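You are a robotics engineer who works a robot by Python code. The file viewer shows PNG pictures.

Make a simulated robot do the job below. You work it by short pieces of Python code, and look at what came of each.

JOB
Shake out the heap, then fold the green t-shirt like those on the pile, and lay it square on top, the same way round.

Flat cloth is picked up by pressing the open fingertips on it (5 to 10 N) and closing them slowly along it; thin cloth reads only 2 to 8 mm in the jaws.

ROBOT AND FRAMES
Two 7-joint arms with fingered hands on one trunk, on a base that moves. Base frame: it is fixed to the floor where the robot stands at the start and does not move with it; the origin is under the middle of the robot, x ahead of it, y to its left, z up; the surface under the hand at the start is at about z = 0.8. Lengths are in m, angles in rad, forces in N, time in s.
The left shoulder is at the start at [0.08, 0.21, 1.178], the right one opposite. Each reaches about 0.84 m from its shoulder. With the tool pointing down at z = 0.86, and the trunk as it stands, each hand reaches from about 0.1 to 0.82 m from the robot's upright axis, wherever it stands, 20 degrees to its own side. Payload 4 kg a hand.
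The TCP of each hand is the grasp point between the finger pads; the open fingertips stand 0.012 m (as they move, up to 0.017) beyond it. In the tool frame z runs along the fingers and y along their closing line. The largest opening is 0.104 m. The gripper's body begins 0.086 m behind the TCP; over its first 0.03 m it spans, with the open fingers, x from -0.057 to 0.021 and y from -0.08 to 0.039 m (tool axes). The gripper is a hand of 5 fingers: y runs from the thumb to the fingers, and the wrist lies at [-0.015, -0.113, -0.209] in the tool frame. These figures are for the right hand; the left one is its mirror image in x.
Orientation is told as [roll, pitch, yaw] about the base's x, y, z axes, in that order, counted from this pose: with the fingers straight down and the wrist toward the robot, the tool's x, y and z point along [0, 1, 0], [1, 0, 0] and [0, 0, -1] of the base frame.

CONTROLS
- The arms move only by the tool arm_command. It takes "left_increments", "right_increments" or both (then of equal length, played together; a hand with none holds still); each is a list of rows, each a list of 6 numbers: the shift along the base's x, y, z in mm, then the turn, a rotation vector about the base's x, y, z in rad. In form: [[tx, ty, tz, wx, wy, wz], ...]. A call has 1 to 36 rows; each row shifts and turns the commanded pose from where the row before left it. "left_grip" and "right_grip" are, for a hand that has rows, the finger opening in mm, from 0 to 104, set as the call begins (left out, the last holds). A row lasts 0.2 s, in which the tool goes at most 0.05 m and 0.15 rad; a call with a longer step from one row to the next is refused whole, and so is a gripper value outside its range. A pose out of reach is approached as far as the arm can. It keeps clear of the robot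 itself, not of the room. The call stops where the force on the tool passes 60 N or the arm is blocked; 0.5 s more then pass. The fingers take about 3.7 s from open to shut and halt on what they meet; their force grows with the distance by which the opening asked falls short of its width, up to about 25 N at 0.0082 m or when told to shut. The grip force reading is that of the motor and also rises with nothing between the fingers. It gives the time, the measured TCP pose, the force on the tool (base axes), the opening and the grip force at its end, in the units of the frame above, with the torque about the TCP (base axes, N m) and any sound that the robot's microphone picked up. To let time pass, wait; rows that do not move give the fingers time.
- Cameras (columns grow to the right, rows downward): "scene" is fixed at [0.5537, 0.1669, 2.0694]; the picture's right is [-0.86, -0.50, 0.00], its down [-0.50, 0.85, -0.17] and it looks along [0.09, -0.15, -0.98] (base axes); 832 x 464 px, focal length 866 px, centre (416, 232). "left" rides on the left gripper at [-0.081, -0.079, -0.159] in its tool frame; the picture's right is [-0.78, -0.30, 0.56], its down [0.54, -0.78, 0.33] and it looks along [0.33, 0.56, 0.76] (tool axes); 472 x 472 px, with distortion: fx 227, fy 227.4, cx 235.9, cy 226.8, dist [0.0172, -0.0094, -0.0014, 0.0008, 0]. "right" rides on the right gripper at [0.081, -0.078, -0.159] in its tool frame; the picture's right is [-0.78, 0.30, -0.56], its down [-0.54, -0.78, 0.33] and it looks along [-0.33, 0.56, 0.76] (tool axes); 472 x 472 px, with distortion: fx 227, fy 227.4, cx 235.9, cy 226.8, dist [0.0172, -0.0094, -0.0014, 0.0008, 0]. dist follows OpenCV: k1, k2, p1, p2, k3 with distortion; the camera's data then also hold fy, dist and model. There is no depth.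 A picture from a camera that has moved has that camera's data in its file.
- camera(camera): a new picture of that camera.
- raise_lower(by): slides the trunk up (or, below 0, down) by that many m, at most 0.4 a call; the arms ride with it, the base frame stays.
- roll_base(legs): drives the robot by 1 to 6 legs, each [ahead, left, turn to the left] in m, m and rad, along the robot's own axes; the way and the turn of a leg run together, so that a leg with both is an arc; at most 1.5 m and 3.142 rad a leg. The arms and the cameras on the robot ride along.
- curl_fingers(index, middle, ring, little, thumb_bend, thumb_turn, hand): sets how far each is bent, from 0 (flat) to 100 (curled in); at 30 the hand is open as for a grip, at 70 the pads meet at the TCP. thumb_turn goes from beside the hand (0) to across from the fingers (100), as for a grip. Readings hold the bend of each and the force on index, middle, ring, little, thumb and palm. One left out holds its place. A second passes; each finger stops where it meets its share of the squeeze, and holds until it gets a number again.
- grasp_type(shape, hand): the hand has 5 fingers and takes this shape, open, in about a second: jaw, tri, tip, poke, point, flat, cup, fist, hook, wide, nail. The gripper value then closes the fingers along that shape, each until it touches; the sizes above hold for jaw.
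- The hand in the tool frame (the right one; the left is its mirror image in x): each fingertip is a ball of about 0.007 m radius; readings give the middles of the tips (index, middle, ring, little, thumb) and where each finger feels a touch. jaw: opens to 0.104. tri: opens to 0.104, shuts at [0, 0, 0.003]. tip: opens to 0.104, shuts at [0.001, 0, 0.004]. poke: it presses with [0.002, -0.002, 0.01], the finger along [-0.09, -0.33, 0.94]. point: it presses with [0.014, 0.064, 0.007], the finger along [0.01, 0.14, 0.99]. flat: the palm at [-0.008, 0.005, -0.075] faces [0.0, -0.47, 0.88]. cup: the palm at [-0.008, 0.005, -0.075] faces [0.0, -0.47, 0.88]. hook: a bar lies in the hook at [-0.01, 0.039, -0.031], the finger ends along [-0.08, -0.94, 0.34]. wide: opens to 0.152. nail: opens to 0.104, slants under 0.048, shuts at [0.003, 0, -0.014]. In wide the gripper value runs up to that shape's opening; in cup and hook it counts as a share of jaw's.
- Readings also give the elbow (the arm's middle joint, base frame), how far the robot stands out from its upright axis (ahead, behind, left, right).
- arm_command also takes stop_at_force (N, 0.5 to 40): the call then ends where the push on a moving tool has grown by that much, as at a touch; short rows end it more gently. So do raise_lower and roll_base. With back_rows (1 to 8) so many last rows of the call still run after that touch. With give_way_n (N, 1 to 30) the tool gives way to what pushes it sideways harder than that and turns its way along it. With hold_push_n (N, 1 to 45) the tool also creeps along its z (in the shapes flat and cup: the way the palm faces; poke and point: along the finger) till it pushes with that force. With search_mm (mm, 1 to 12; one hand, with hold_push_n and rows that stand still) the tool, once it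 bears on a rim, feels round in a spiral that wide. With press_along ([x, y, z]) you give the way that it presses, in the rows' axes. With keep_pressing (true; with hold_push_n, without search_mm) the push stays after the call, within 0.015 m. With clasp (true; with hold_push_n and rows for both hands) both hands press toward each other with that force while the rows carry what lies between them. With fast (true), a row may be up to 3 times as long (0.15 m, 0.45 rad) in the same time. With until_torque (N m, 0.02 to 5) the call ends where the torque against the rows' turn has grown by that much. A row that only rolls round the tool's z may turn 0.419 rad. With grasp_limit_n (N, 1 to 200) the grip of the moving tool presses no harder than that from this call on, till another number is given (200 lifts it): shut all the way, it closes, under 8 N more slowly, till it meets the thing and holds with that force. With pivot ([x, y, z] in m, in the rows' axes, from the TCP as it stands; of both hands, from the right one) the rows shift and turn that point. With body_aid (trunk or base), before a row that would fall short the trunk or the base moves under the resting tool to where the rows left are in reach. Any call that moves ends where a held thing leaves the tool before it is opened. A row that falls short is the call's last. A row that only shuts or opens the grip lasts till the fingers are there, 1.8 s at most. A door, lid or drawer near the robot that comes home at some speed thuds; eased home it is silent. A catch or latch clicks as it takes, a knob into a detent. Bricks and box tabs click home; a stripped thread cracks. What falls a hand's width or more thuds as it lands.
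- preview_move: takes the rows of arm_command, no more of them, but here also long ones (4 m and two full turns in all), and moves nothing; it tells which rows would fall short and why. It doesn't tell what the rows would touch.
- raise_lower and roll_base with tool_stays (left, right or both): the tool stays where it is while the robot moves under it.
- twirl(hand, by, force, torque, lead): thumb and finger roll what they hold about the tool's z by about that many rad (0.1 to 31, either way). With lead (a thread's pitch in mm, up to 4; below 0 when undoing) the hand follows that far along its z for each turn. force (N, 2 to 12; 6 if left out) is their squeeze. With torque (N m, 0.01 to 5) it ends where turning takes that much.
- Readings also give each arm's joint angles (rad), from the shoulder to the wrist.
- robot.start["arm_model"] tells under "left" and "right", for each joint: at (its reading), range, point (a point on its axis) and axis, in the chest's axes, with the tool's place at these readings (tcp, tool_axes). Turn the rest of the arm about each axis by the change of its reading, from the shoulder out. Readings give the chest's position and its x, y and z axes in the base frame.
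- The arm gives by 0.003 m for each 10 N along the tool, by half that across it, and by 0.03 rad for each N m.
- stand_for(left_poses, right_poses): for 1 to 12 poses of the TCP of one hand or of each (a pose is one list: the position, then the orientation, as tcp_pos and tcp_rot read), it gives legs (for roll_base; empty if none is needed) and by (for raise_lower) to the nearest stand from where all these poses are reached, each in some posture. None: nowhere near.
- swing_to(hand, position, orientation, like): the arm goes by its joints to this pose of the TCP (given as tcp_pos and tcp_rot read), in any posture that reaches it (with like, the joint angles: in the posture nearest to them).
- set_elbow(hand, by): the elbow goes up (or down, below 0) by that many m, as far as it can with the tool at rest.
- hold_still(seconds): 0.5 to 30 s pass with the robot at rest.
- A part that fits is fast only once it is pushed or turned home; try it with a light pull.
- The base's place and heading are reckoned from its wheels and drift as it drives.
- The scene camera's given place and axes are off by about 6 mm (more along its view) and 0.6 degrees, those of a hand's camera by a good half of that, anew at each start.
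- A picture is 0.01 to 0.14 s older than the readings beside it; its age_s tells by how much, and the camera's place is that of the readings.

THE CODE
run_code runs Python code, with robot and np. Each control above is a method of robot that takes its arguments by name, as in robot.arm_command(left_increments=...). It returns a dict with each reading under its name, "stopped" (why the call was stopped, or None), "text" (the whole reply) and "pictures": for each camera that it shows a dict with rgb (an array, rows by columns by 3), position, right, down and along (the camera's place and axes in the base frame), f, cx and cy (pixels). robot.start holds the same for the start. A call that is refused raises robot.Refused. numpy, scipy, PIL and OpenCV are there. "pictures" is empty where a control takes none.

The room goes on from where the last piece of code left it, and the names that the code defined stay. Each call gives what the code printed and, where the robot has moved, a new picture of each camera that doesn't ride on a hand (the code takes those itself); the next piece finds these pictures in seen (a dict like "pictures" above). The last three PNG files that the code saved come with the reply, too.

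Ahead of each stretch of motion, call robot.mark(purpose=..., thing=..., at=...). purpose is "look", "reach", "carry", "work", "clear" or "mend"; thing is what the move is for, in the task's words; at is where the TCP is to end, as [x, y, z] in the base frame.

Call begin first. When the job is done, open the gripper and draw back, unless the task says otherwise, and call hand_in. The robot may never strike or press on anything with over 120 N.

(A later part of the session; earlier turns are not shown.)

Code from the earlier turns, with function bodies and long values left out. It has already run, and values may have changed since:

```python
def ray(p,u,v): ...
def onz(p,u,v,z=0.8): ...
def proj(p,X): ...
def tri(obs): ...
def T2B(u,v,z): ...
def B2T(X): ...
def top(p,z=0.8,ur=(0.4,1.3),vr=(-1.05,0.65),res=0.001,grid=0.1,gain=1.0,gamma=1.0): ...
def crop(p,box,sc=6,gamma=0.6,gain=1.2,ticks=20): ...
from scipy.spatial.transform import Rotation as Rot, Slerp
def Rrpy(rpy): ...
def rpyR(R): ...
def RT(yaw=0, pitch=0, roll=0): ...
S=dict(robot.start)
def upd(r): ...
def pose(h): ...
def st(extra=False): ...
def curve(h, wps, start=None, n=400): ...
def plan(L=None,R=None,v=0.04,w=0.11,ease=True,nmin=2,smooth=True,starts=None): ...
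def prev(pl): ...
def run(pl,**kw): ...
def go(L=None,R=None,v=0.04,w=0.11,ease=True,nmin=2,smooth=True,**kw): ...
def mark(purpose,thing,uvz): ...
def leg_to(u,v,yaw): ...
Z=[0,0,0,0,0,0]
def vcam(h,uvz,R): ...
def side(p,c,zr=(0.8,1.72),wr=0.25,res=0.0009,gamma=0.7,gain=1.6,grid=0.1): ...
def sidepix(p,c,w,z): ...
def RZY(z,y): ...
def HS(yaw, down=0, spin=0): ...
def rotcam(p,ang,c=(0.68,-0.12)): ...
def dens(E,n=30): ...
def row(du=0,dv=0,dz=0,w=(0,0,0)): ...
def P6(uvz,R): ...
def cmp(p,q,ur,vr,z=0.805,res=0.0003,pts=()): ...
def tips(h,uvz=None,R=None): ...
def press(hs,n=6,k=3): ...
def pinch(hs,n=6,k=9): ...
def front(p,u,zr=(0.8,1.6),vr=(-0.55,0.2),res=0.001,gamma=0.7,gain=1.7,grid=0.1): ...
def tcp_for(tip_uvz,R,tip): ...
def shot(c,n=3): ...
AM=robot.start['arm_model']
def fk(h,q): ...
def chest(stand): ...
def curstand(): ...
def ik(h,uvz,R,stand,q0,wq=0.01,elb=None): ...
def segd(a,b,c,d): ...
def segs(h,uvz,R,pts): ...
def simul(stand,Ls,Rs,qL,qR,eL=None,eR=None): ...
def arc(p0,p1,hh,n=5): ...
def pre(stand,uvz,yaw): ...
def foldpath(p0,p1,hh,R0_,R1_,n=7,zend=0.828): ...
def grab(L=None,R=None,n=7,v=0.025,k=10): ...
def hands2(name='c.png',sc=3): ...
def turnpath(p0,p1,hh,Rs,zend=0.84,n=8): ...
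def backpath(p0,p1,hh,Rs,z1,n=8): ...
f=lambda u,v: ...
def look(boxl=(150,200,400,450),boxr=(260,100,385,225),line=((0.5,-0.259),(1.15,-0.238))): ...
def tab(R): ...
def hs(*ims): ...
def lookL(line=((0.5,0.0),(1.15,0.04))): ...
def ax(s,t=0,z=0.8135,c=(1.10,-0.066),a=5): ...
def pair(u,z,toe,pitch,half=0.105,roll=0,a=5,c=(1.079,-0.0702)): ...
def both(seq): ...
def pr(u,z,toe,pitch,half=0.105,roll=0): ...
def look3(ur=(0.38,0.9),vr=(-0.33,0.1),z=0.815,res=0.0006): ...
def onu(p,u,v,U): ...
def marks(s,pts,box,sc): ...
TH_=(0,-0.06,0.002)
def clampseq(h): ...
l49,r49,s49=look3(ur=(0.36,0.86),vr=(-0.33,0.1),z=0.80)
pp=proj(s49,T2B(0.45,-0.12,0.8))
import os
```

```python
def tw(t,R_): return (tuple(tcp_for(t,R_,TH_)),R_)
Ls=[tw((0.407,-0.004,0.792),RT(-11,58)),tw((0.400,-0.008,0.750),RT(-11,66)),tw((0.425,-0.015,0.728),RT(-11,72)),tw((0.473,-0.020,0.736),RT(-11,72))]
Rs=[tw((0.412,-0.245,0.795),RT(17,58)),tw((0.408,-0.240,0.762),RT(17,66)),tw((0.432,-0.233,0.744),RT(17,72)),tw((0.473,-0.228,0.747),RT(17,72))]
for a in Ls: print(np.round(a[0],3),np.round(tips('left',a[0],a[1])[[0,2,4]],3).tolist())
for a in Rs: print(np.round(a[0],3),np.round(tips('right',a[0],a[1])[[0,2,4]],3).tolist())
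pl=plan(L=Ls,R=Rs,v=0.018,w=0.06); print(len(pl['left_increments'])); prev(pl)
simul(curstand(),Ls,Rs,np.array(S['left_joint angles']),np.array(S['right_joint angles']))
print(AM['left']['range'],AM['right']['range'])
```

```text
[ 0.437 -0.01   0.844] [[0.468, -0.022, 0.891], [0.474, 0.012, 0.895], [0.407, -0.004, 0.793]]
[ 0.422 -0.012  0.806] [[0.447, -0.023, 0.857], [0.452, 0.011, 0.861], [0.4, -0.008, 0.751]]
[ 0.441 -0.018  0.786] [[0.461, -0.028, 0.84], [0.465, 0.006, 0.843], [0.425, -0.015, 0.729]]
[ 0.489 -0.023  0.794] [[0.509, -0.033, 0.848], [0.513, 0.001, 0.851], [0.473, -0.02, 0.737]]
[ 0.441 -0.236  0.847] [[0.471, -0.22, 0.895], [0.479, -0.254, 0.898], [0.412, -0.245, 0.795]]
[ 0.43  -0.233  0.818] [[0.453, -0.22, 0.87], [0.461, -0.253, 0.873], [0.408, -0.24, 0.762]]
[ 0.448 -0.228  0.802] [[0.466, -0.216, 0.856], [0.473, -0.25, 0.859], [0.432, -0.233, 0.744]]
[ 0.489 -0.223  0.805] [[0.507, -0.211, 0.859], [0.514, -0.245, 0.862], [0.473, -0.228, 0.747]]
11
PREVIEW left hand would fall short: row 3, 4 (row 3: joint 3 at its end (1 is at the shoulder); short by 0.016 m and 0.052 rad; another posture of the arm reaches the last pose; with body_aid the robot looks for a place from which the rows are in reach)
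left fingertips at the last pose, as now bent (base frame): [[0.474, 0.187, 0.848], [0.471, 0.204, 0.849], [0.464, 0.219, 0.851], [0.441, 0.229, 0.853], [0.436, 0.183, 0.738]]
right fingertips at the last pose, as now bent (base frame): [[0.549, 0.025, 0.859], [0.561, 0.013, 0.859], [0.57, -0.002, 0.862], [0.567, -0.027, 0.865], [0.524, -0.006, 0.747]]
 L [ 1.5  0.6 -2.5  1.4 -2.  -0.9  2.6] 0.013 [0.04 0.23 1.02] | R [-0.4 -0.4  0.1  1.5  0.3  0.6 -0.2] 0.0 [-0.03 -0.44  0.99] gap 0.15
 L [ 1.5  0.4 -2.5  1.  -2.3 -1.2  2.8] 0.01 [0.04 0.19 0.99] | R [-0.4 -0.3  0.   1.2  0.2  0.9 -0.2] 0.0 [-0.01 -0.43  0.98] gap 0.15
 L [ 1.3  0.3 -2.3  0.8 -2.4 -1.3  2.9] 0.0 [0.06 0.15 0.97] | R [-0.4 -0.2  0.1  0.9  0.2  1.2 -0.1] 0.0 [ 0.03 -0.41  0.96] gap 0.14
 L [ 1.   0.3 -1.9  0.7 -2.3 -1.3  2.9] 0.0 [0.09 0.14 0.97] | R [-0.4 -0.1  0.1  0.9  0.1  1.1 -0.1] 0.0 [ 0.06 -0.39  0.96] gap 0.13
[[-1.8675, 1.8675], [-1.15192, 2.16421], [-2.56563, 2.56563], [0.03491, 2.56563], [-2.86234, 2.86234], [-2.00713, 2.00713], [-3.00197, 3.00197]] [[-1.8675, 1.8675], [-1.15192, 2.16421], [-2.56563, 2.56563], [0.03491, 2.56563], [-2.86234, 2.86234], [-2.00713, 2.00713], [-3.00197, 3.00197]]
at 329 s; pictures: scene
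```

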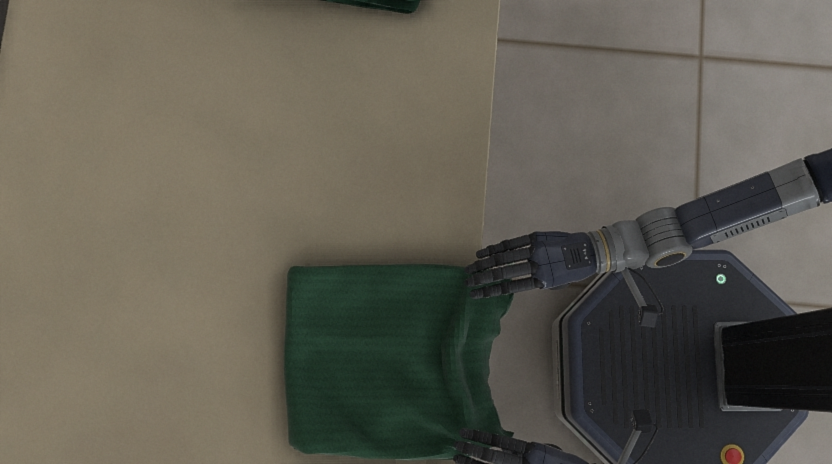

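```python
qL=np.array(S['left_joint angles']); qR=np.array(S['right_joint angles'])
def simul2(stand,Ls,Rs,qL,qR,n=4,L0=None,R0_=None):
    from scipy.spatial.transform import Slerp
    pl_,pr_=L0 or Ls[0],R0_ or Rs[0]
    for a,b in zip(Ls,Rs):
        em=[0,0]
        for t in np.linspace(0,1,n+1)[1:]:
            A=(np.array(pl_[0])*(1-t)+np.array(a[0])*t,Slerp([0,1],Rot.from_matrix([pl_[1],a[1]]))(t).as_matrix())
            B=(np.array(pr_[0])*(1-t)+np.array(b[0])*t,Slerp([0,1],Rot.from_matrix([pr_[1],b[1]]))(t).as_matrix())
            qL,e1,p1=ik('left',A[0],A[1],stand,qL); qR,e2,p2=ik('right',B[0],B[1],stand,qR); em=[max(em[0],e1),max(em[1],e2)]
        dm=min(segd(*x,*y) for x in segs('left',a[0],a[1],p1) for y in segs('right',b[0],b[1],p2))
        print(' L',np.round(qL,1),round(em[0],3),np.round(p1[3],2),'| R',np.round(qR,1),round(em[1],3),np.round(p2[3],2),'gap',round(dm,2))
        pl_,pr_=a,b
    return qL,qR
cs=curstand(); print(cs)
qa,qb=simul2(cs,Ls,Rs,qL,qR)
L2,R2=both([pr(0.468,0.81,14,72),pr(0.50,0.90,14,58),pr(0.55,1.05,14,35),pr(0.58,1.25,14,20)])
print('lift'); qa,qb=simul2(cs,L2,R2,qa,qb)
def pp_(u,z,toe,pitch,half=0.105,roll=0): return dict(u=u,z=z,toe=toe,pitch=pitch,half=half,roll=roll,a=-3.5,c=(0.755,-0.783))
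for stand in [(0.10,-0.72,0,1.256),(0.28,-0.71,-3,1.256),(0.28,-0.71,-3,1.40)]:
    print(stand)
    L3,R3=both([pp_(0.62,1.25,14,25),pp_(0.66,1.18,14,20),pp_(0.78,1.10,14,5),pp_(0.87,0.98,14,-10,roll=10),pp_(0.90,0.89,14,-20,roll=15)])
    simul2(stand,L3,R3,qa,qb)
```

```text
(np.float64(-0.001556197208829292), np.float64(-0.16747664986572677), np.float64(4.937580023881303), np.float64(1.2557))
 L [ 1.5  0.6 -2.5  1.4 -2.  -0.9  2.6] 0.013 [0.04 0.23 1.02] | R [-0.4 -0.4  0.1  1.5  0.3  0.6 -0.2] 0.0 [-0.03 -0.44  0.99] gap 0.15
 L [ 1.5  0.4 -2.5  1.  -2.3 -1.2  2.8] 0.015 [0.04 0.19 0.99] | R [-0.4 -0.3  0.   1.2  0.2  0.9 -0.2] 0.0 [-0.01 -0.43  0.98] gap 0.15
 L [ 1.3  0.3 -2.3  0.8 -2.3 -1.3  2.9] 0.004 [0.06 0.15 0.97] | R [-0.5 -0.2  0.1  0.9  0.2  1.2 -0.1] 0.0 [ 0.03 -0.41  0.96] gap 0.14
 L [ 1.   0.3 -1.9  0.7 -2.4 -1.2  2.9] 0.0 [0.09 0.14 0.97] | R [-0.4 -0.1  0.1  0.9  0.1  1.1 -0.1] 0.0 [ 0.06 -0.39  0.96] gap 0.13
lift
 L [ 1.3  0.4 -2.3  0.9 -2.2 -1.3  2.8] 0.0 [0.07 0.17 0.98] | R [-0.4 -0.1  0.2  0.9  0.1  1.1 -0. ] 0.0 [ 0.04 -0.4   0.96] gap 0.14
 L [ 1.5  0.6 -2.3  1.6 -1.9 -0.7  2.4] 0.0 [0.03 0.22 1.01] | R [-0.4 -0.2  0.2  1.6  0.1  0.3 -0. ] 0.0 [ 0.01 -0.41  0.97] gap 0.14
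 L [ 0.9  1.3 -1.8  2.  -0.  -0.9  1.4] 0.0 [0.19 0.3  1.17] | R [-0.4  0.2  0.3  2.   0.1 -1.  -0.2] 0.0 [ 0.14 -0.34  0.96] gap 0.13
 L [ 0.8  1.9 -1.3  1.7  1.2 -1.1  0.8] 0.0 [0.23 0.28 1.34] | R [-0.3  1.2  0.2  1.7 -0.1 -1.8 -0.2] 0.0 [ 0.34 -0.26  1.12] gap 0.11
(0.1, -0.72, 0, 1.256)
 L [ 0.7  1.9 -1.3  1.9  1.1 -1.1  1.1] 0.0 [ 0.38 -0.31  1.35] | R [-0.5  1.2  0.5  2.  -0.3 -2.  -0.5] 0.0 [ 0.41 -0.79  1.12] gap 0.12
 L [ 0.6  1.8 -1.4  1.8  1.  -1.   1.1] 0.0 [ 0.4  -0.32  1.32] | R [-0.5  1.   0.6  1.9 -0.3 -1.8 -0.5] 0.0 [ 0.39 -0.8   1.08] gap 0.11
 L [ 0.3  1.6 -1.5  1.   1.3 -1.   0.5] 0.0 [ 0.46 -0.41  1.28] | R [-0.3  1.1  0.6  1.2 -0.3 -1.5 -0.4] 0.0 [ 0.43 -0.83  1.12] gap 0.1
 L [-0.1  1.5 -1.4  0.1  1.5 -0.9 -0.1] 0.026 [ 0.47 -0.53  1.22] | R [ 0.   1.4  0.6  0.1 -0.3 -1.  -0.3] 0.012 [ 0.47 -0.92  1.2 ] gap 0.13
 L [-0.1  1.3 -1.5  0.1  1.7 -0.7 -0. ] 0.069 [ 0.47 -0.52  1.18] | R [ 0.   1.3  0.4  0.1 -0.  -0.9 -0.2] 0.052 [ 0.46 -0.93  1.16] gap 0.14
(0.28, -0.71, -3, 1.256)
 L [ 0.8  2.1 -0.8  2.4  1.4 -1.6  1.6] 0.0 [ 0.55 -0.32  1.4 ] | R [-1.2  1.7  0.5  2.5 -1.4 -2.  -1.3] 0.0 [ 0.46 -0.65  1.29] gap 0.05
 L [ 0.7  2.  -1.2  2.4  1.1 -1.4  1.6] 0.0 [ 0.57 -0.31  1.37] | R [-1.2  1.6  1.   2.5 -1.  -1.8 -1.3] 0.0 [ 0.45 -0.64  1.25] gap 0.07
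 L [ 0.6  1.8 -1.6  1.9  1.1 -1.1  1.2] 0.0 [ 0.6  -0.33  1.32] | R [-1.   1.5  1.3  1.9 -0.9 -1.5 -1.1] 0.0 [ 0.51 -0.67  1.22] gap 0.1
 L [ 0.4  1.5 -1.6  1.2  1.4 -1.   0.7] 0.0 [ 0.64 -0.38  1.23] | R [-0.6  1.4  1.5  1.3 -0.9 -1.4 -0.9] 0.0 [ 0.58 -0.75  1.19] gap 0.13
 L [ 0.2  1.3 -1.6  0.7  1.6 -1.   0.3] 0.0 [ 0.65 -0.44  1.18] | R [-0.4  1.3  1.5  0.8 -1.  -1.3 -0.6] 0.0 [ 0.61 -0.82  1.17] gap 0.14
(0.28, -0.71, -3, 1.4)
 L [ 0.4  1.3 -1.5  2.5  0.4 -2.   1.5] 0.013 [ 0.63 -0.39  1.33] | R [-1.1  1.6  1.4  2.5 -0.8 -1.8 -1.5] 0.033 [ 0.47 -0.65  1.4 ] gap 0.03
 L [ 0.7  1.2 -1.8  2.4  0.1 -1.5  1.4] 0.007 [ 0.57 -0.32  1.29] | R [-1.3  1.5  2.   2.5 -0.2 -1.4 -1.7] 0.028 [ 0.44 -0.64  1.4 ] gap 0.09
 L [ 0.6  1.2 -1.7  1.8  0.6 -1.2  1.1] 0.0 [ 0.59 -0.33  1.3 ] | R [-1.   1.5  1.9  1.9 -0.6 -1.1 -1.5] 0.0 [ 0.51 -0.67  1.38] gap 0.1
 L [ 0.4  1.1 -1.6  1.   1.1 -0.8  0.6] 0.0 [ 0.62 -0.4   1.27] | R [-0.5  1.3  1.9  1.1 -0.9 -1.  -1.1] 0.0 [ 0.6  -0.78  1.33] gap 0.13
 L [-0.1  1.1 -1.3  0.1  1.5 -0.8 -0.1] 0.004 [ 0.63 -0.53  1.25] | R [-0.   1.1  1.7  0.1 -1.3 -0.9 -0.4] 0.0 [ 0.61 -0.91  1.26] gap 0.14
at 329 s; pictures: none, as the robot has not moved
```

```python
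Ls=[tw((0.417,0.003,0.790),RT(-15,58)),tw((0.413,0.003,0.750),RT(-18,66)),tw((0.432,-0.013,0.728),RT(-18,72)),tw((0.473,-0.021,0.736),RT(-14,72))]
pl=plan(L=Ls,R=Rs,v=0.018,w=0.06); print(len(pl['left_increments'])); prev(pl)
simul2(curstand(),Ls,Rs,np.array(S['left_joint angles']),np.array(S['right_joint angles']))
```

```text
10
PREVIEW every row is in reach
left fingertips at the last pose, as now bent (base frame): [[0.475, 0.184, 0.848], [0.473, 0.201, 0.849], [0.466, 0.217, 0.851], [0.444, 0.228, 0.853], [0.436, 0.182, 0.738]]
right fingertips at the last pose, as now bent (base frame): [[0.549, 0.025, 0.859], [0.561, 0.013, 0.859], [0.57, -0.002, 0.861], [0.567, -0.027, 0.864], [0.524, -0.006, 0.747]]
 L [ 1.5  0.6 -2.5  1.4 -2.1 -0.8  2.7] 0.0 [0.04 0.24 1.03] | R [-0.4 -0.4  0.1  1.5  0.3  0.6 -0.2] 0.0 [-0.03 -0.44  0.99] gap 0.17
 L [ 1.4  0.5 -2.5  1.1 -2.3 -1.1  2.9] 0.0 [0.05 0.21 1.01] | R [-0.4 -0.3  0.   1.2  0.2  0.9 -0.2] 0.0 [-0.01 -0.43  0.98] gap 0.18
 L [ 1.   0.5 -2.3  0.8 -2.1 -1.4  3. ] 0.0 [0.11 0.18 0.99] | R [-0.5 -0.2  0.1  0.9  0.2  1.2 -0.1] 0.0 [ 0.03 -0.41  0.96] gap 0.16
 L [ 0.8  0.4 -2.1  0.7 -2.1 -1.3  2.9] 0.0 [0.13 0.17 0.99] | R [-0.4 -0.1  0.1  0.9  0.1  1.1 -0.1] 0.0 [ 0.06 -0.39  0.96] gap 0.14
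at 331 s; pictures: scene
```

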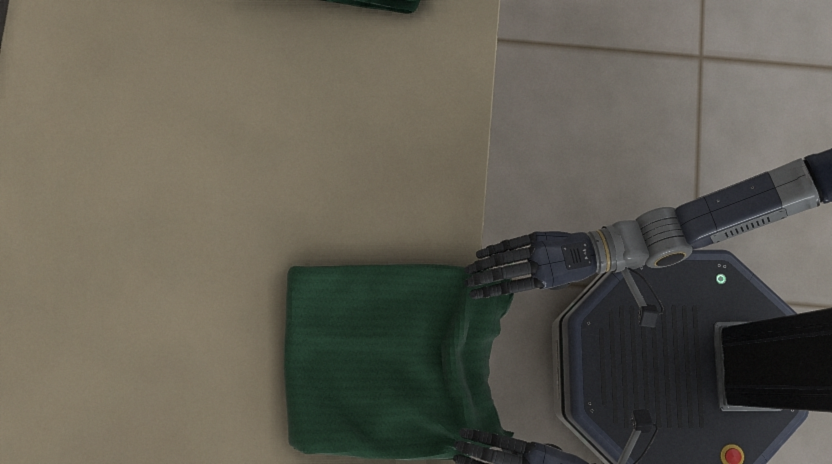

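```python
pl=plan(L=Ls,R=Rs,v=0.015,w=0.05)
mark('reach','green t-shirt, shoulder corners (all layers)',Rs[-1][0])
r=run(pl); st(True)
print(np.round(tips('left'),3)); print(np.round(tips('right'),3))
l50,r50,s50=look3(ur=(0.36,0.86),vr=(-0.33,0.1),z=0.80)
```

```text
rows 12 wall 57.4 | 
t 333.8 stopped None base [-0.003 -0.169] 4.9 chest z 1.2564
  left UVZ [ 0.4887 -0.0254  0.7939] yaw,pitch,roll [-12.8  72.2  -1.2] F [-1.7  0.1 -0.7] gap 0.0959 gf 0.1 [0.1, 0.0, 0.0, 0.0, 0.1, 0.0] elb [0.11 0.16 0.98]
    q [0.904, 0.398, -2.073, 0.733, -2.175, -1.316, 2.932] tips [[-0.0062, 0.0579, 0.0032], [0.0114, 0.0587, 0.0039], [0.0283, 0.0607, 0.0001], [0.0429, 0.0551, -0.0188], [0.0003, -0.059, 0.0018]]
  right UVZ [ 0.4887 -0.2229  0.8039] yaw,pitch,roll [17.1 71.9 -0.2] F [ 3.9  4.7 -2.2] gap 0.0986 gf 0.1 [0.0, 0.0, 0.0, 0.0, 0.0, 0.1] elb [ 0.06 -0.39  0.96]
    q [-0.435, -0.072, 0.131, 0.86, 0.098, 1.115, -0.065] tips [[0.0062, 0.0586, 0.0031], [-0.0112, 0.0592, 0.0038], [-0.0279, 0.06, -0.0004], [-0.0433, 0.0571, -0.0189], [-0.0002, -0.06, 0.0019]]
[[ 0.507 -0.036  0.848]
 [ 0.513 -0.019  0.849]
 [ 0.514 -0.002  0.851]
 [ 0.498  0.017  0.852]
 [ 0.473 -0.022  0.737]]
[[ 0.507 -0.211  0.859]
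 [ 0.513 -0.227  0.859]
 [ 0.514 -0.244  0.861]
 [ 0.501 -0.264  0.864]
 [ 0.473 -0.228  0.746]]
at 335 s; pictures: scene, c.png, a.png
```

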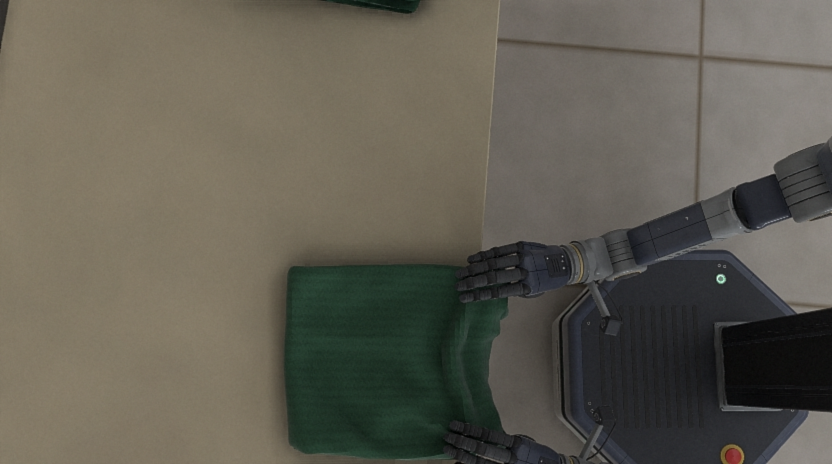

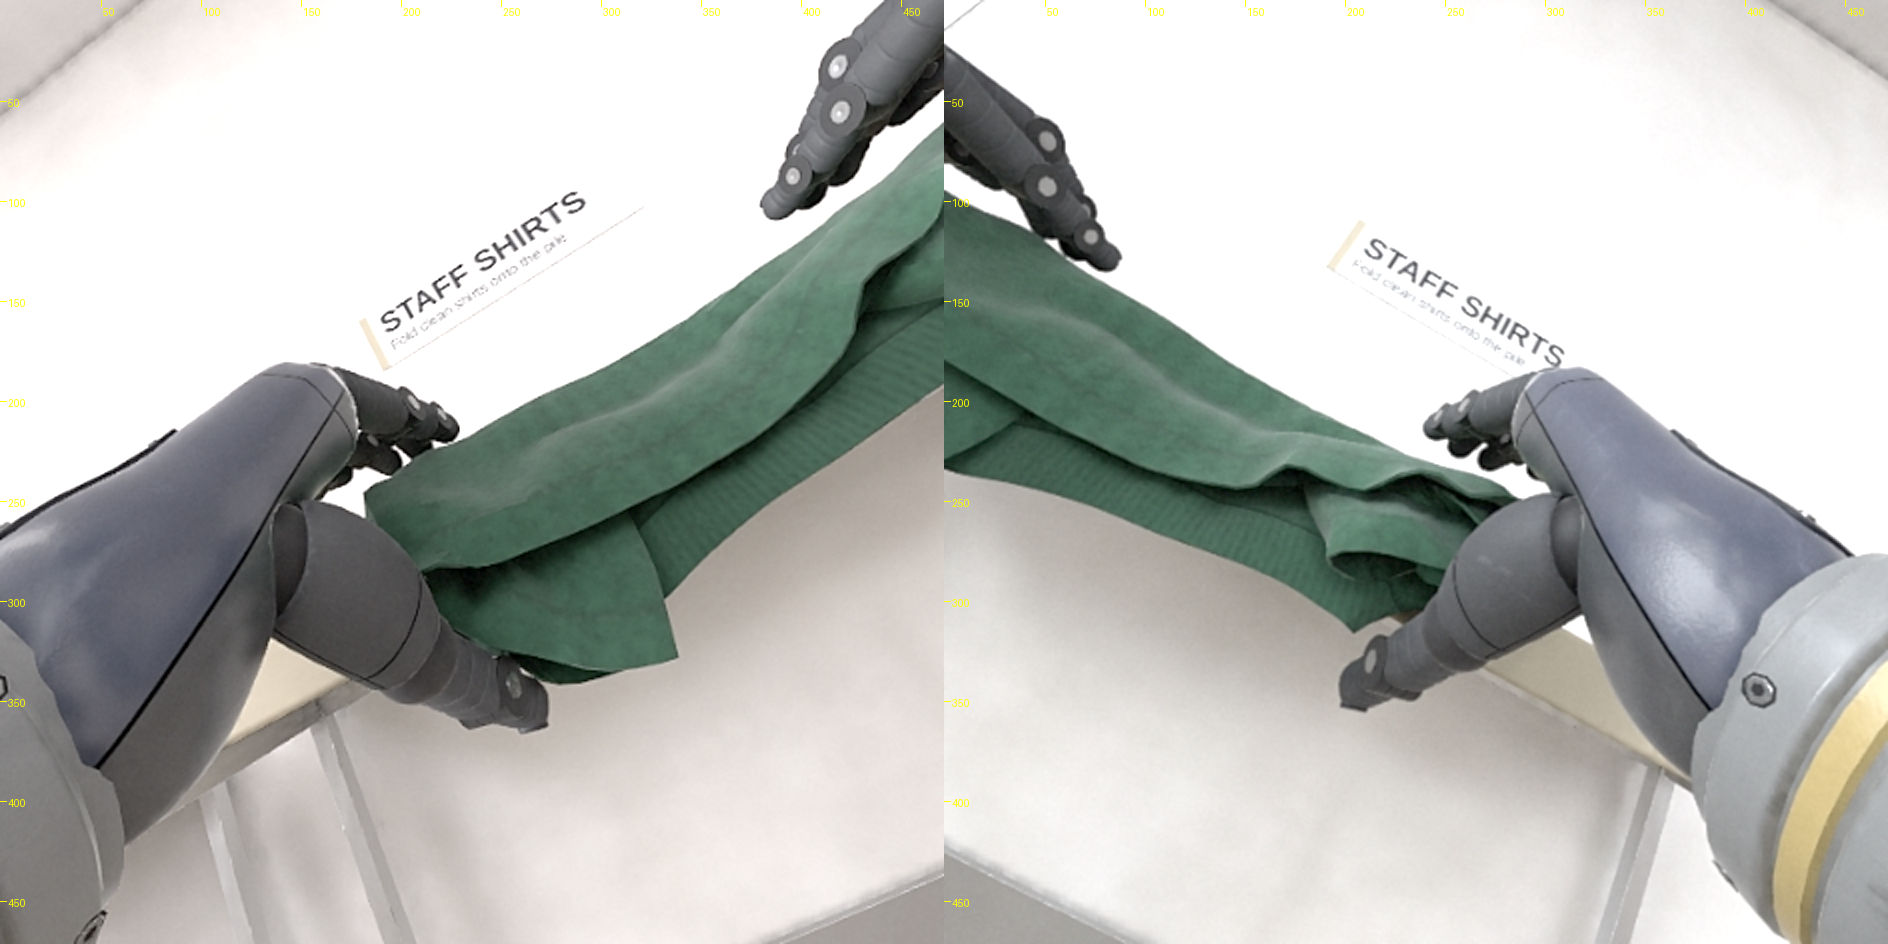

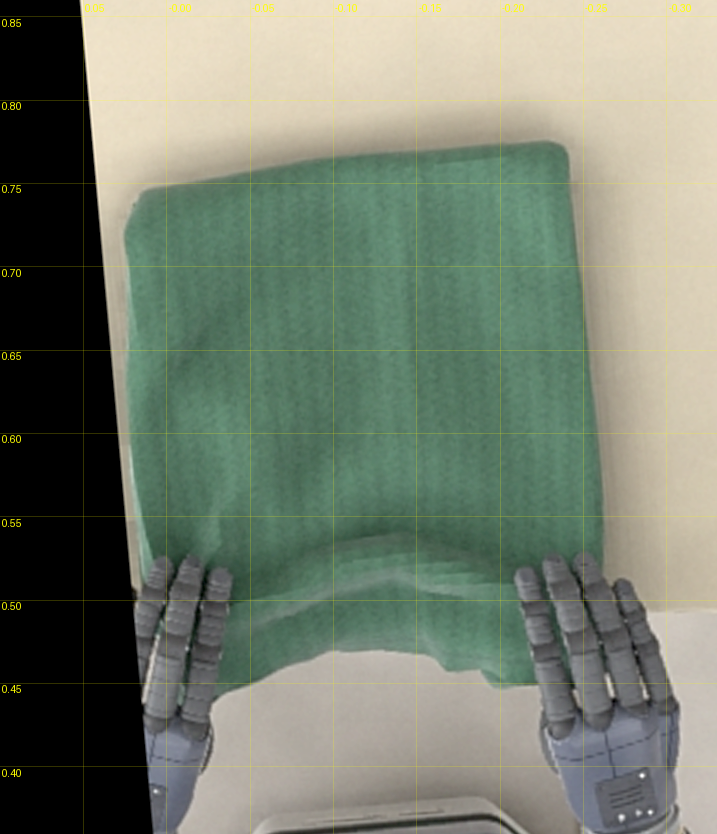

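```python
hs(crop(l50,(170,210,370,380),5,0.55,1.5,20),crop(r50,(140,210,340,380),5,0.55,1.5,20)).save('c.png')
def T(obs):
    X,e=tri(obs); print(np.round(B2T(X),3),e)
T([(l49,395,370),(l50,338,328)])
T([(r49,158,347),(r50,205,315)])
T([(r49,151,328),(r50,192,276)])
for c,p in (('l',l50),('r',r50)): print(c,np.round(B2T(p['position']),3))
for U in (0.44,0.455,0.47):
    print(U,[np.round(onu(l50,*px,U),3) for px in [(280,341),(258,325),(215,285)]],[np.round(onu(r50,*px,U),3) for px in [(220,308),(238,305)]])
```

```text
[ 0.441 -0.074  0.733] [array([-2.7,  1.3]), array([ 3.4, -1.7])]
[ 0.458 -0.216  0.764] [array([0.6, 0.6]), array([-0.9, -0.6])]
[ 0.445 -0.199  0.781] [array([-2.8, -1.9]), array([3.7, 2.1])]
l [ 0.299 -0.063  0.768]
r [ 0.298 -0.197  0.778]
0.44 [array([ 0.44 , -0.041,  0.74 ]), array([ 0.44 , -0.034,  0.752]), array([ 0.44 , -0.021,  0.784])] [array([ 0.44 , -0.22 ,  0.772]), array([ 0.44 , -0.23 ,  0.779])]
0.455 [array([ 0.455, -0.039,  0.737]), array([ 0.455, -0.031,  0.751]), array([ 0.455, -0.016,  0.786])] [array([ 0.455, -0.223,  0.772]), array([ 0.455, -0.233,  0.779])]
0.47 [array([ 0.47 , -0.037,  0.734]), array([ 0.47 , -0.028,  0.749]), array([ 0.47 , -0.012,  0.788])] [array([ 0.47 , -0.225,  0.771]), array([ 0.47 , -0.236,  0.779])]
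at 335 s; pictures: c.png
```

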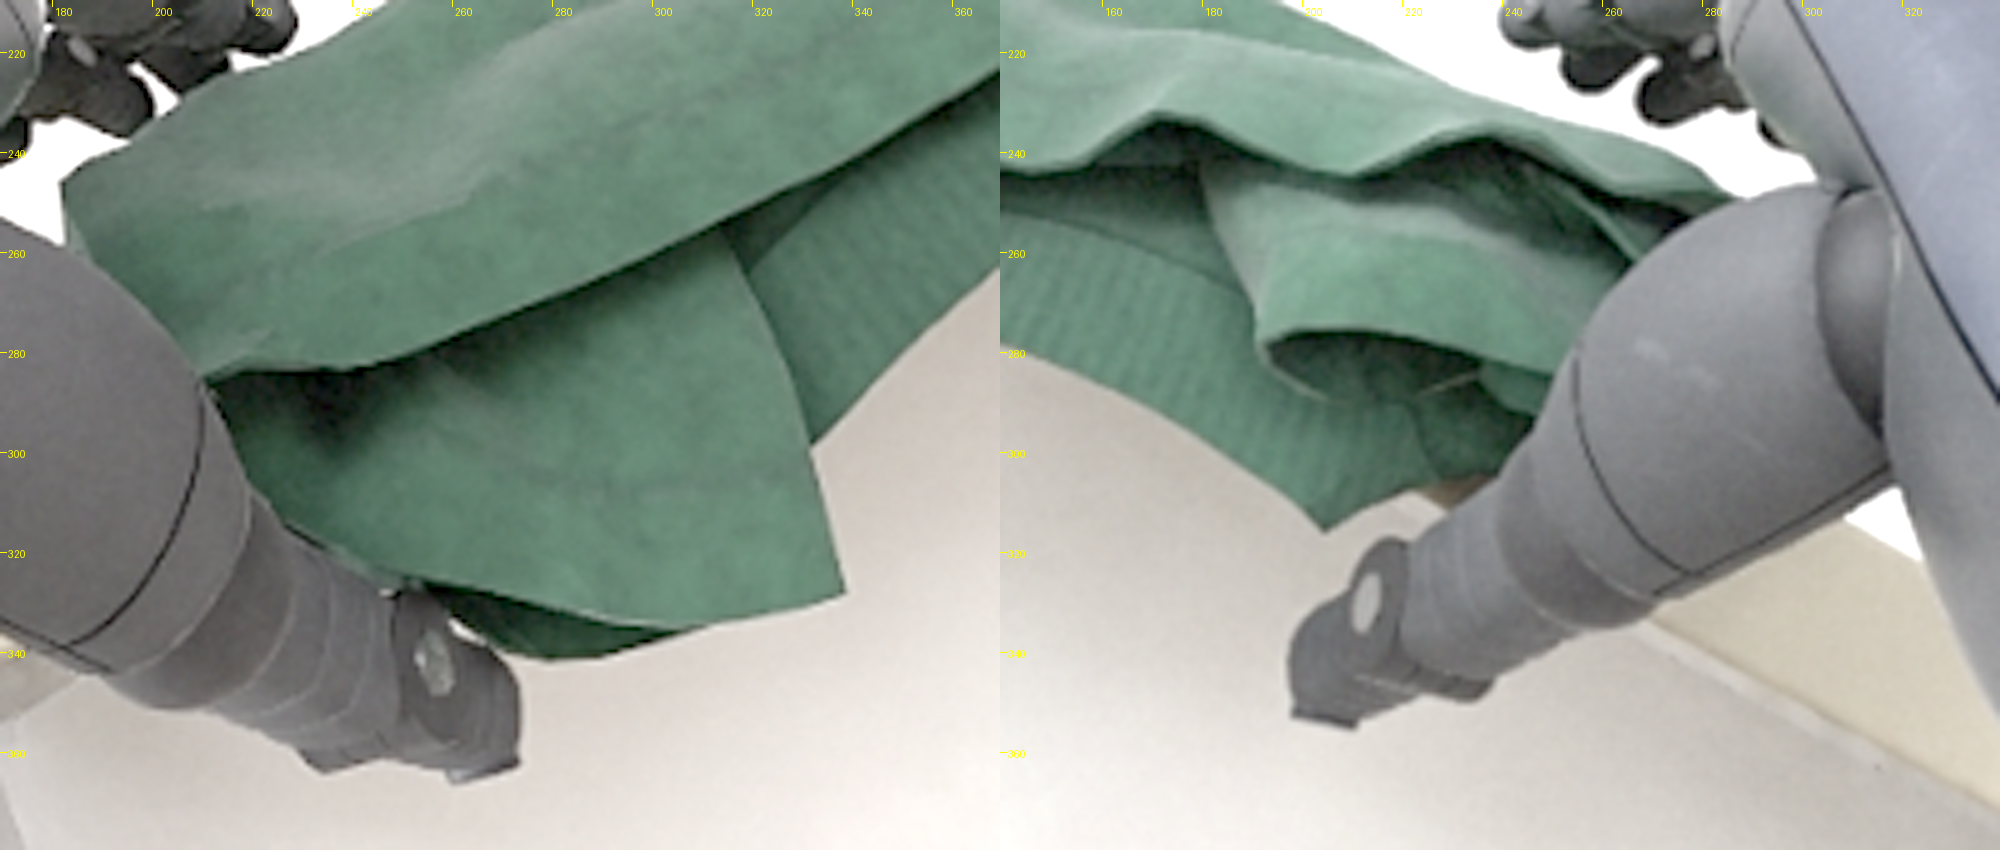

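```python
RL,RR=RT(-13,72),RT(17,72)
tm=(0,-0.0345,0.008)
a=(tuple(tcp_for((0.471,-0.023,0.772),RL,tm)),RL); b=(tuple(tcp_for((0.471,-0.223,0.775),RR,tm)),RR)
print(np.round(a[0],3),np.round(b[0],3))
pl=plan(L=[a],R=[b],v=0.02,nmin=9,ease=False)
mark('reach','green t-shirt, shoulder corners (all layers)',b[0])
r=run(pl,left_grip=55,right_grip=55); st(True)
print(np.round(tips('left'),3)); print(np.round(tips('right'),3))
l51,r51=shot('left'),shot('right')
hs(crop(l51,(150,180,370,380),4,0.55,1.5,20),crop(r51,(120,180,340,380),4,0.55,1.5,20)).save('c.png')
```

```text
[ 0.474 -0.024  0.807] [ 0.474 -0.222  0.81 ]
rows 9 wall 53.3 | 
t 337.7 stopped None base [-0.003 -0.169] 4.9 chest z 1.2565
  left UVZ [ 0.4737 -0.023   0.8068] yaw,pitch,roll [-13.2  72.    0.2] F [ 0.   0.8 -2.4] gap 0.0284 gf 1.0 [0.1, 0.0, 0.1, 0.0, 0.1, 0.0] elb [0.1  0.18 0.99]
    q [1.086, 0.424, -2.241, 0.873, -2.155, -1.292, 2.854] tips [[-0.0055, 0.0201, 0.003], [0.0115, 0.0197, 0.0043], [0.0271, 0.016, 0.0003], [0.0426, 0.0179, -0.0123], [0.0, -0.0207, 0.0019]]
  right UVZ [ 0.4741 -0.2223  0.8106] yaw,pitch,roll [17.1 71.9 -0.2] F [ 6.2  4.  -1.3] gap 0.0304 gf 0.5 [0.0, 0.1, 0.0, 0.1, 0.1, 0.0] elb [ 0.04 -0.4   0.96]
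    q [-0.443, -0.127, 0.096, 0.932, 0.147, 1.103, -0.099] tips [[0.0057, 0.0209, 0.0039], [-0.0109, 0.0205, 0.0043], [-0.0275, 0.0171, 0.0001], [-0.0427, 0.0186, -0.0122], [-0.0001, -0.021, 0.0019]]
[[ 0.481 -0.03   0.825]
 [ 0.486 -0.014  0.824]
 [ 0.485  0.002  0.822]
 [ 0.477  0.02   0.828]
 [ 0.469 -0.022  0.787]]
[[ 0.482 -0.214  0.829]
 [ 0.487 -0.23   0.829]
 [ 0.487 -0.247  0.827]
 [ 0.481 -0.265  0.832]
 [ 0.47  -0.224  0.79 ]]
at 338 s; pictures: scene, c.png
```

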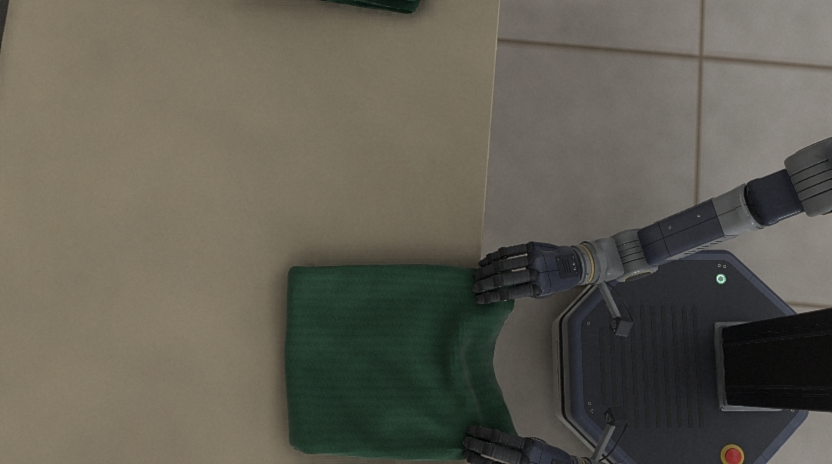

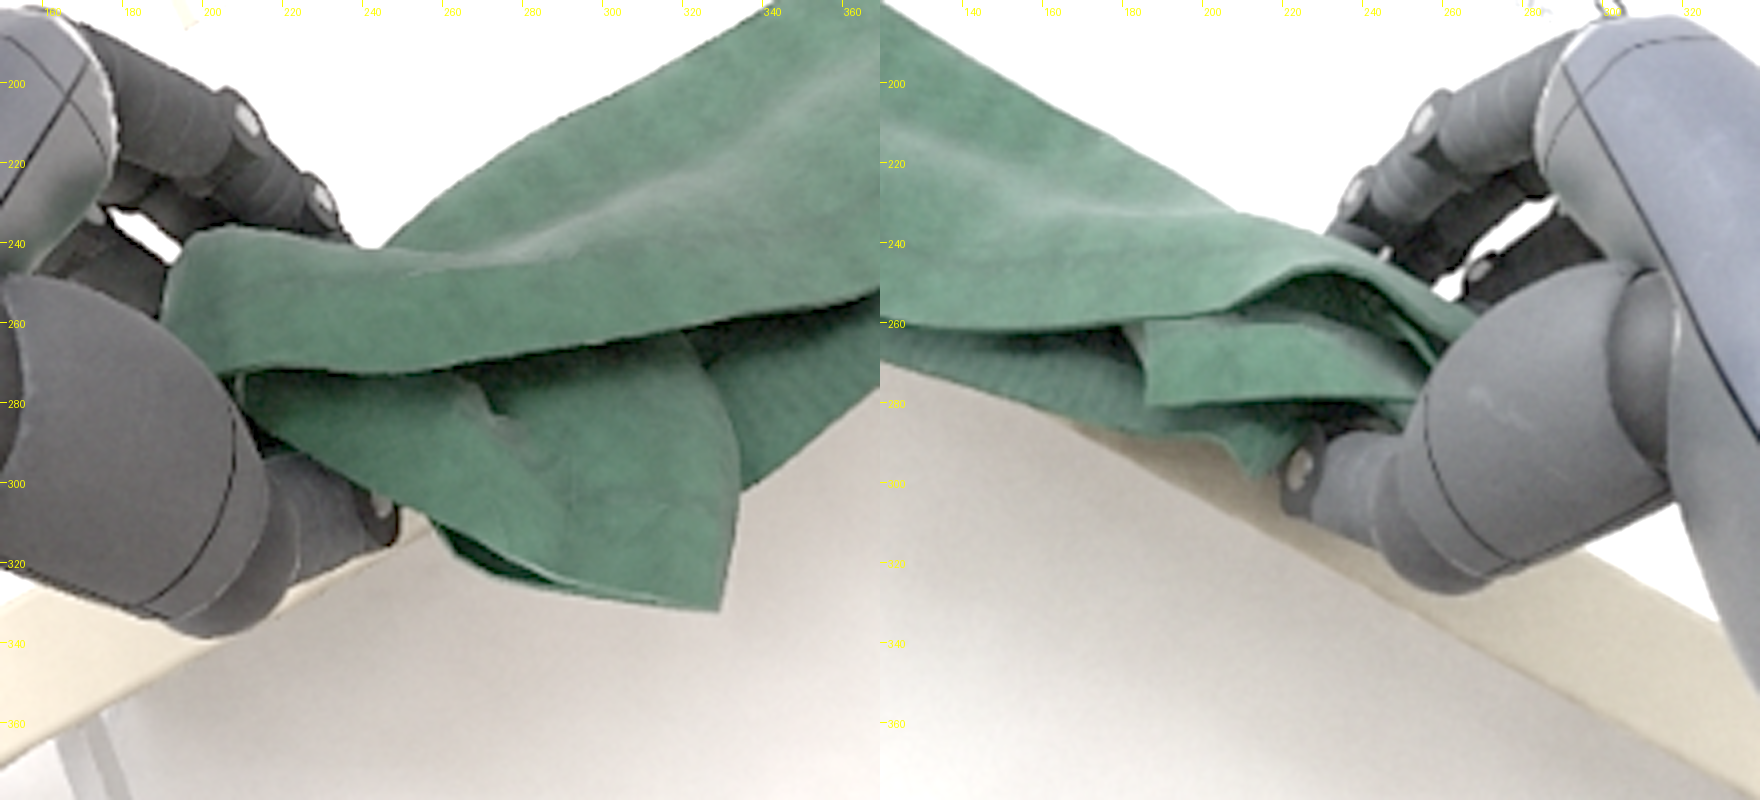

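```python
a=((0.472,-0.023,0.819),RL); b=((0.472,-0.2225,0.821),RR)
pl=plan(L=[a],R=[b],v=0.02,nmin=4,ease=False)
for k in pl: pl[k]+= [Z]*4
r=run(pl,left_grip=0,right_grip=0); st(True)
print(np.round(tips('left'),3)); print(np.round(tips('right'),3))
l52,r52=shot('left'),shot('right')
hs(crop(l52,(150,180,370,380),4,0.55,1.5,20),crop(r52,(120,180,340,380),4,0.55,1.5,20)).save('c.png')
```

```text
rows 8 wall 58.7 | 
t 339.9 stopped None base [-0.003 -0.169] 4.9 chest z 1.2565
  left UVZ [ 0.4719 -0.0235  0.8195] yaw,pitch,roll [-13.3  72.    0.3] F [ 0.6  0.1 -0.7] gap 0.0067 gf 25.4 [0.0, 0.0, 0.0, 0.0, 0.0, 0.0] elb [0.09 0.19 0.99]
    q [1.159, 0.445, -2.29, 0.953, -2.161, -1.258, 2.822] tips [[-0.0093, 0.0116, 0.0033], [0.0119, 0.0112, 0.0041], [0.0289, 0.006, 0.0], [0.0424, 0.0068, -0.0114], [-0.0025, -0.0044, -0.0001]]
  right UVZ [ 0.4718 -0.2224  0.8211] yaw,pitch,roll [17.1 71.9 -0.2] F [ 4.2  3.9 -1.9] gap 0.0092 gf 24.9 [0.0, 0.1, 0.0, 0.0, 0.1, 0.0] elb [ 0.03 -0.4   0.96]
    q [-0.442, -0.157, 0.087, 0.998, 0.159, 1.066, -0.112] tips [[0.007, 0.0135, 0.0036], [-0.0112, 0.0122, 0.004], [-0.028, 0.0094, 0.001], [-0.0434, 0.0084, -0.012], [0.0012, -0.0055, 0.0008]]
[[ 0.476 -0.034  0.83 ]
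 [ 0.482 -0.014  0.829]
 [ 0.48   0.004  0.825]
 [ 0.473  0.02   0.83 ]
 [ 0.47  -0.026  0.815]]
[[ 0.477 -0.213  0.833]
 [ 0.482 -0.231  0.831]
 [ 0.484 -0.248  0.83 ]
 [ 0.476 -0.266  0.833]
 [ 0.471 -0.221  0.816]]
at 341 s; pictures: scene, c.png
```

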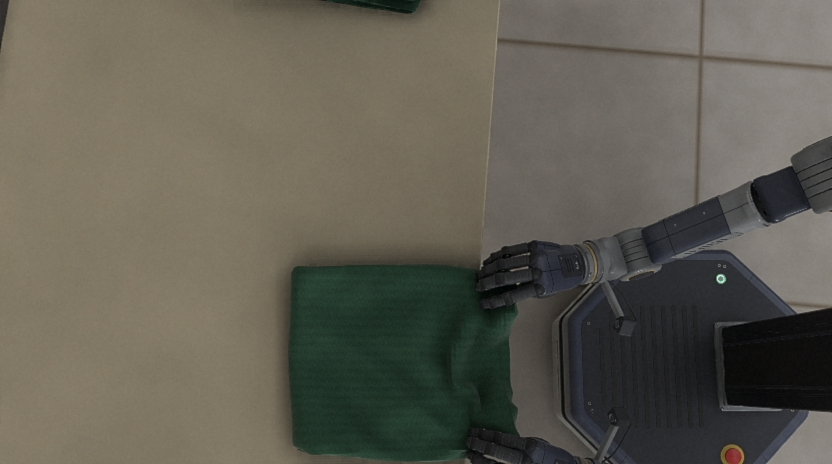

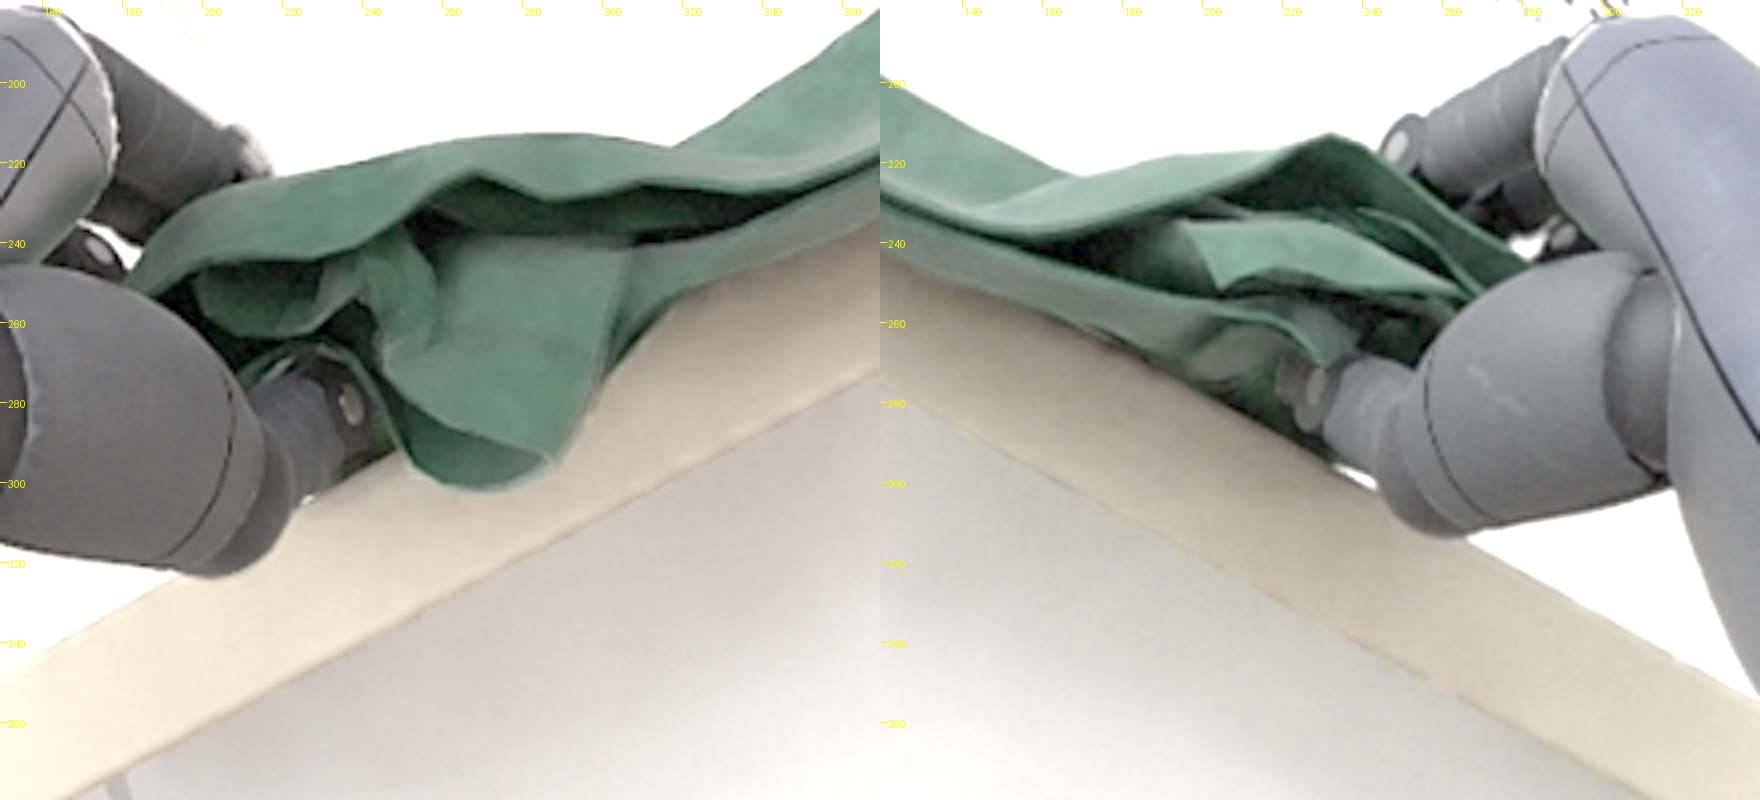

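```python
def sk(u,z,toe,pitch,phi,c,a,half=0.0995,roll=0,d=0.0087):
    # hands relative to shirt axis; phi: direction from the pinch to the fold (0 ahead, 90 down, 180 back)
    s=(u-c[0])/np.cos(np.radians(a)); ds,dz=d*np.cos(np.radians(phi)),-d*np.sin(np.radians(phi))
    return (ax(s+ds,half,z+dz,c,a),RT(a-toe[0],pitch,-roll)),(ax(s-ds,-half,z-dz,c,a),RT(a+toe[1],pitch,roll))
C3=(0.472,-0.123)
def seq(*ps): return [p[0] for p in ps],[p[1] for p in ps]
print(np.round(sk(0.472,0.82,(18,12),72,0,C3,5)[0][0],3),np.round(sk(0.472,0.82,(18,12),72,0,C3,5)[1][0],3))
Ls,Rs=seq(sk(0.478,0.86,(18,12),64,20,C3,5),sk(0.50,0.92,(17,13),52,45,C3,5))
pl=plan(L=Ls,R=Rs,v=0.022,w=0.08); r=prev(pl)
if 'every row' in r['text']:
    mark('carry','folded green t-shirt',Rs[-1][0])
    r=run(pl); st(True)
    l53,r53,s53=look3(ur=(0.36,0.86),vr=(-0.33,0.1),z=0.82)
```

```text
[ 0.472 -0.023  0.82 ] [ 0.472 -0.223  0.82 ]
PREVIEW every row is in reach
left fingertips at the last pose, as now bent (base frame): [[0.47, 0.193, 0.92], [0.467, 0.205, 0.918], [0.456, 0.22, 0.916], [0.443, 0.232, 0.924], [0.457, 0.192, 0.909]]
right fingertips at the last pose, as now bent (base frame): [[0.552, 0.028, 0.933], [0.564, 0.013, 0.931], [0.571, -0.003, 0.929], [0.573, -0.02, 0.937], [0.546, 0.015, 0.92]]
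rows 7 wall 42.3 | 
t 344.0 stopped None base [-0.003 -0.169] 4.9 chest z 1.2559
  left UVZ [ 0.4975 -0.0201  0.9139] yaw,pitch,roll [-11.9  51.8   0.3] F [ 0.1 -0.5 -4. ] gap 0.0031 gf 25.0 [0.1, 0.0, 0.1, 0.0, 0.0, 0.0] elb [0.04 0.22 1.01]
    q [1.546, 0.576, -2.279, 1.695, -1.6, -0.475, 2.094] tips [[-0.003, 0.0118, 0.0037], [0.0094, 0.0089, 0.0051], [0.0272, 0.0037, 0.0012], [0.0416, 0.0044, -0.0127], [-0.0007, -0.005, 0.0005]]
  right UVZ [ 0.503  -0.2202  0.9265] yaw,pitch,roll [18.  52.3  0.1] F [ 3.1  3.3 -2.3] gap 0.0022 gf 25.0 [0.0, 0.0, 0.1, 0.1, 0.0, 0.1] elb [-0.   -0.41  0.97]
    q [-0.297, -0.278, 0.042, 1.756, 0.265, 0.084, -0.251] tips [[0.0057, 0.011, 0.0055], [-0.0103, 0.0103, 0.0049], [-0.0275, 0.0035, 0.0], [-0.0416, 0.0035, -0.0126], [0.0024, -0.0074, 0.0018]]
at 344 s; pictures: scene, c.png, a.png
```

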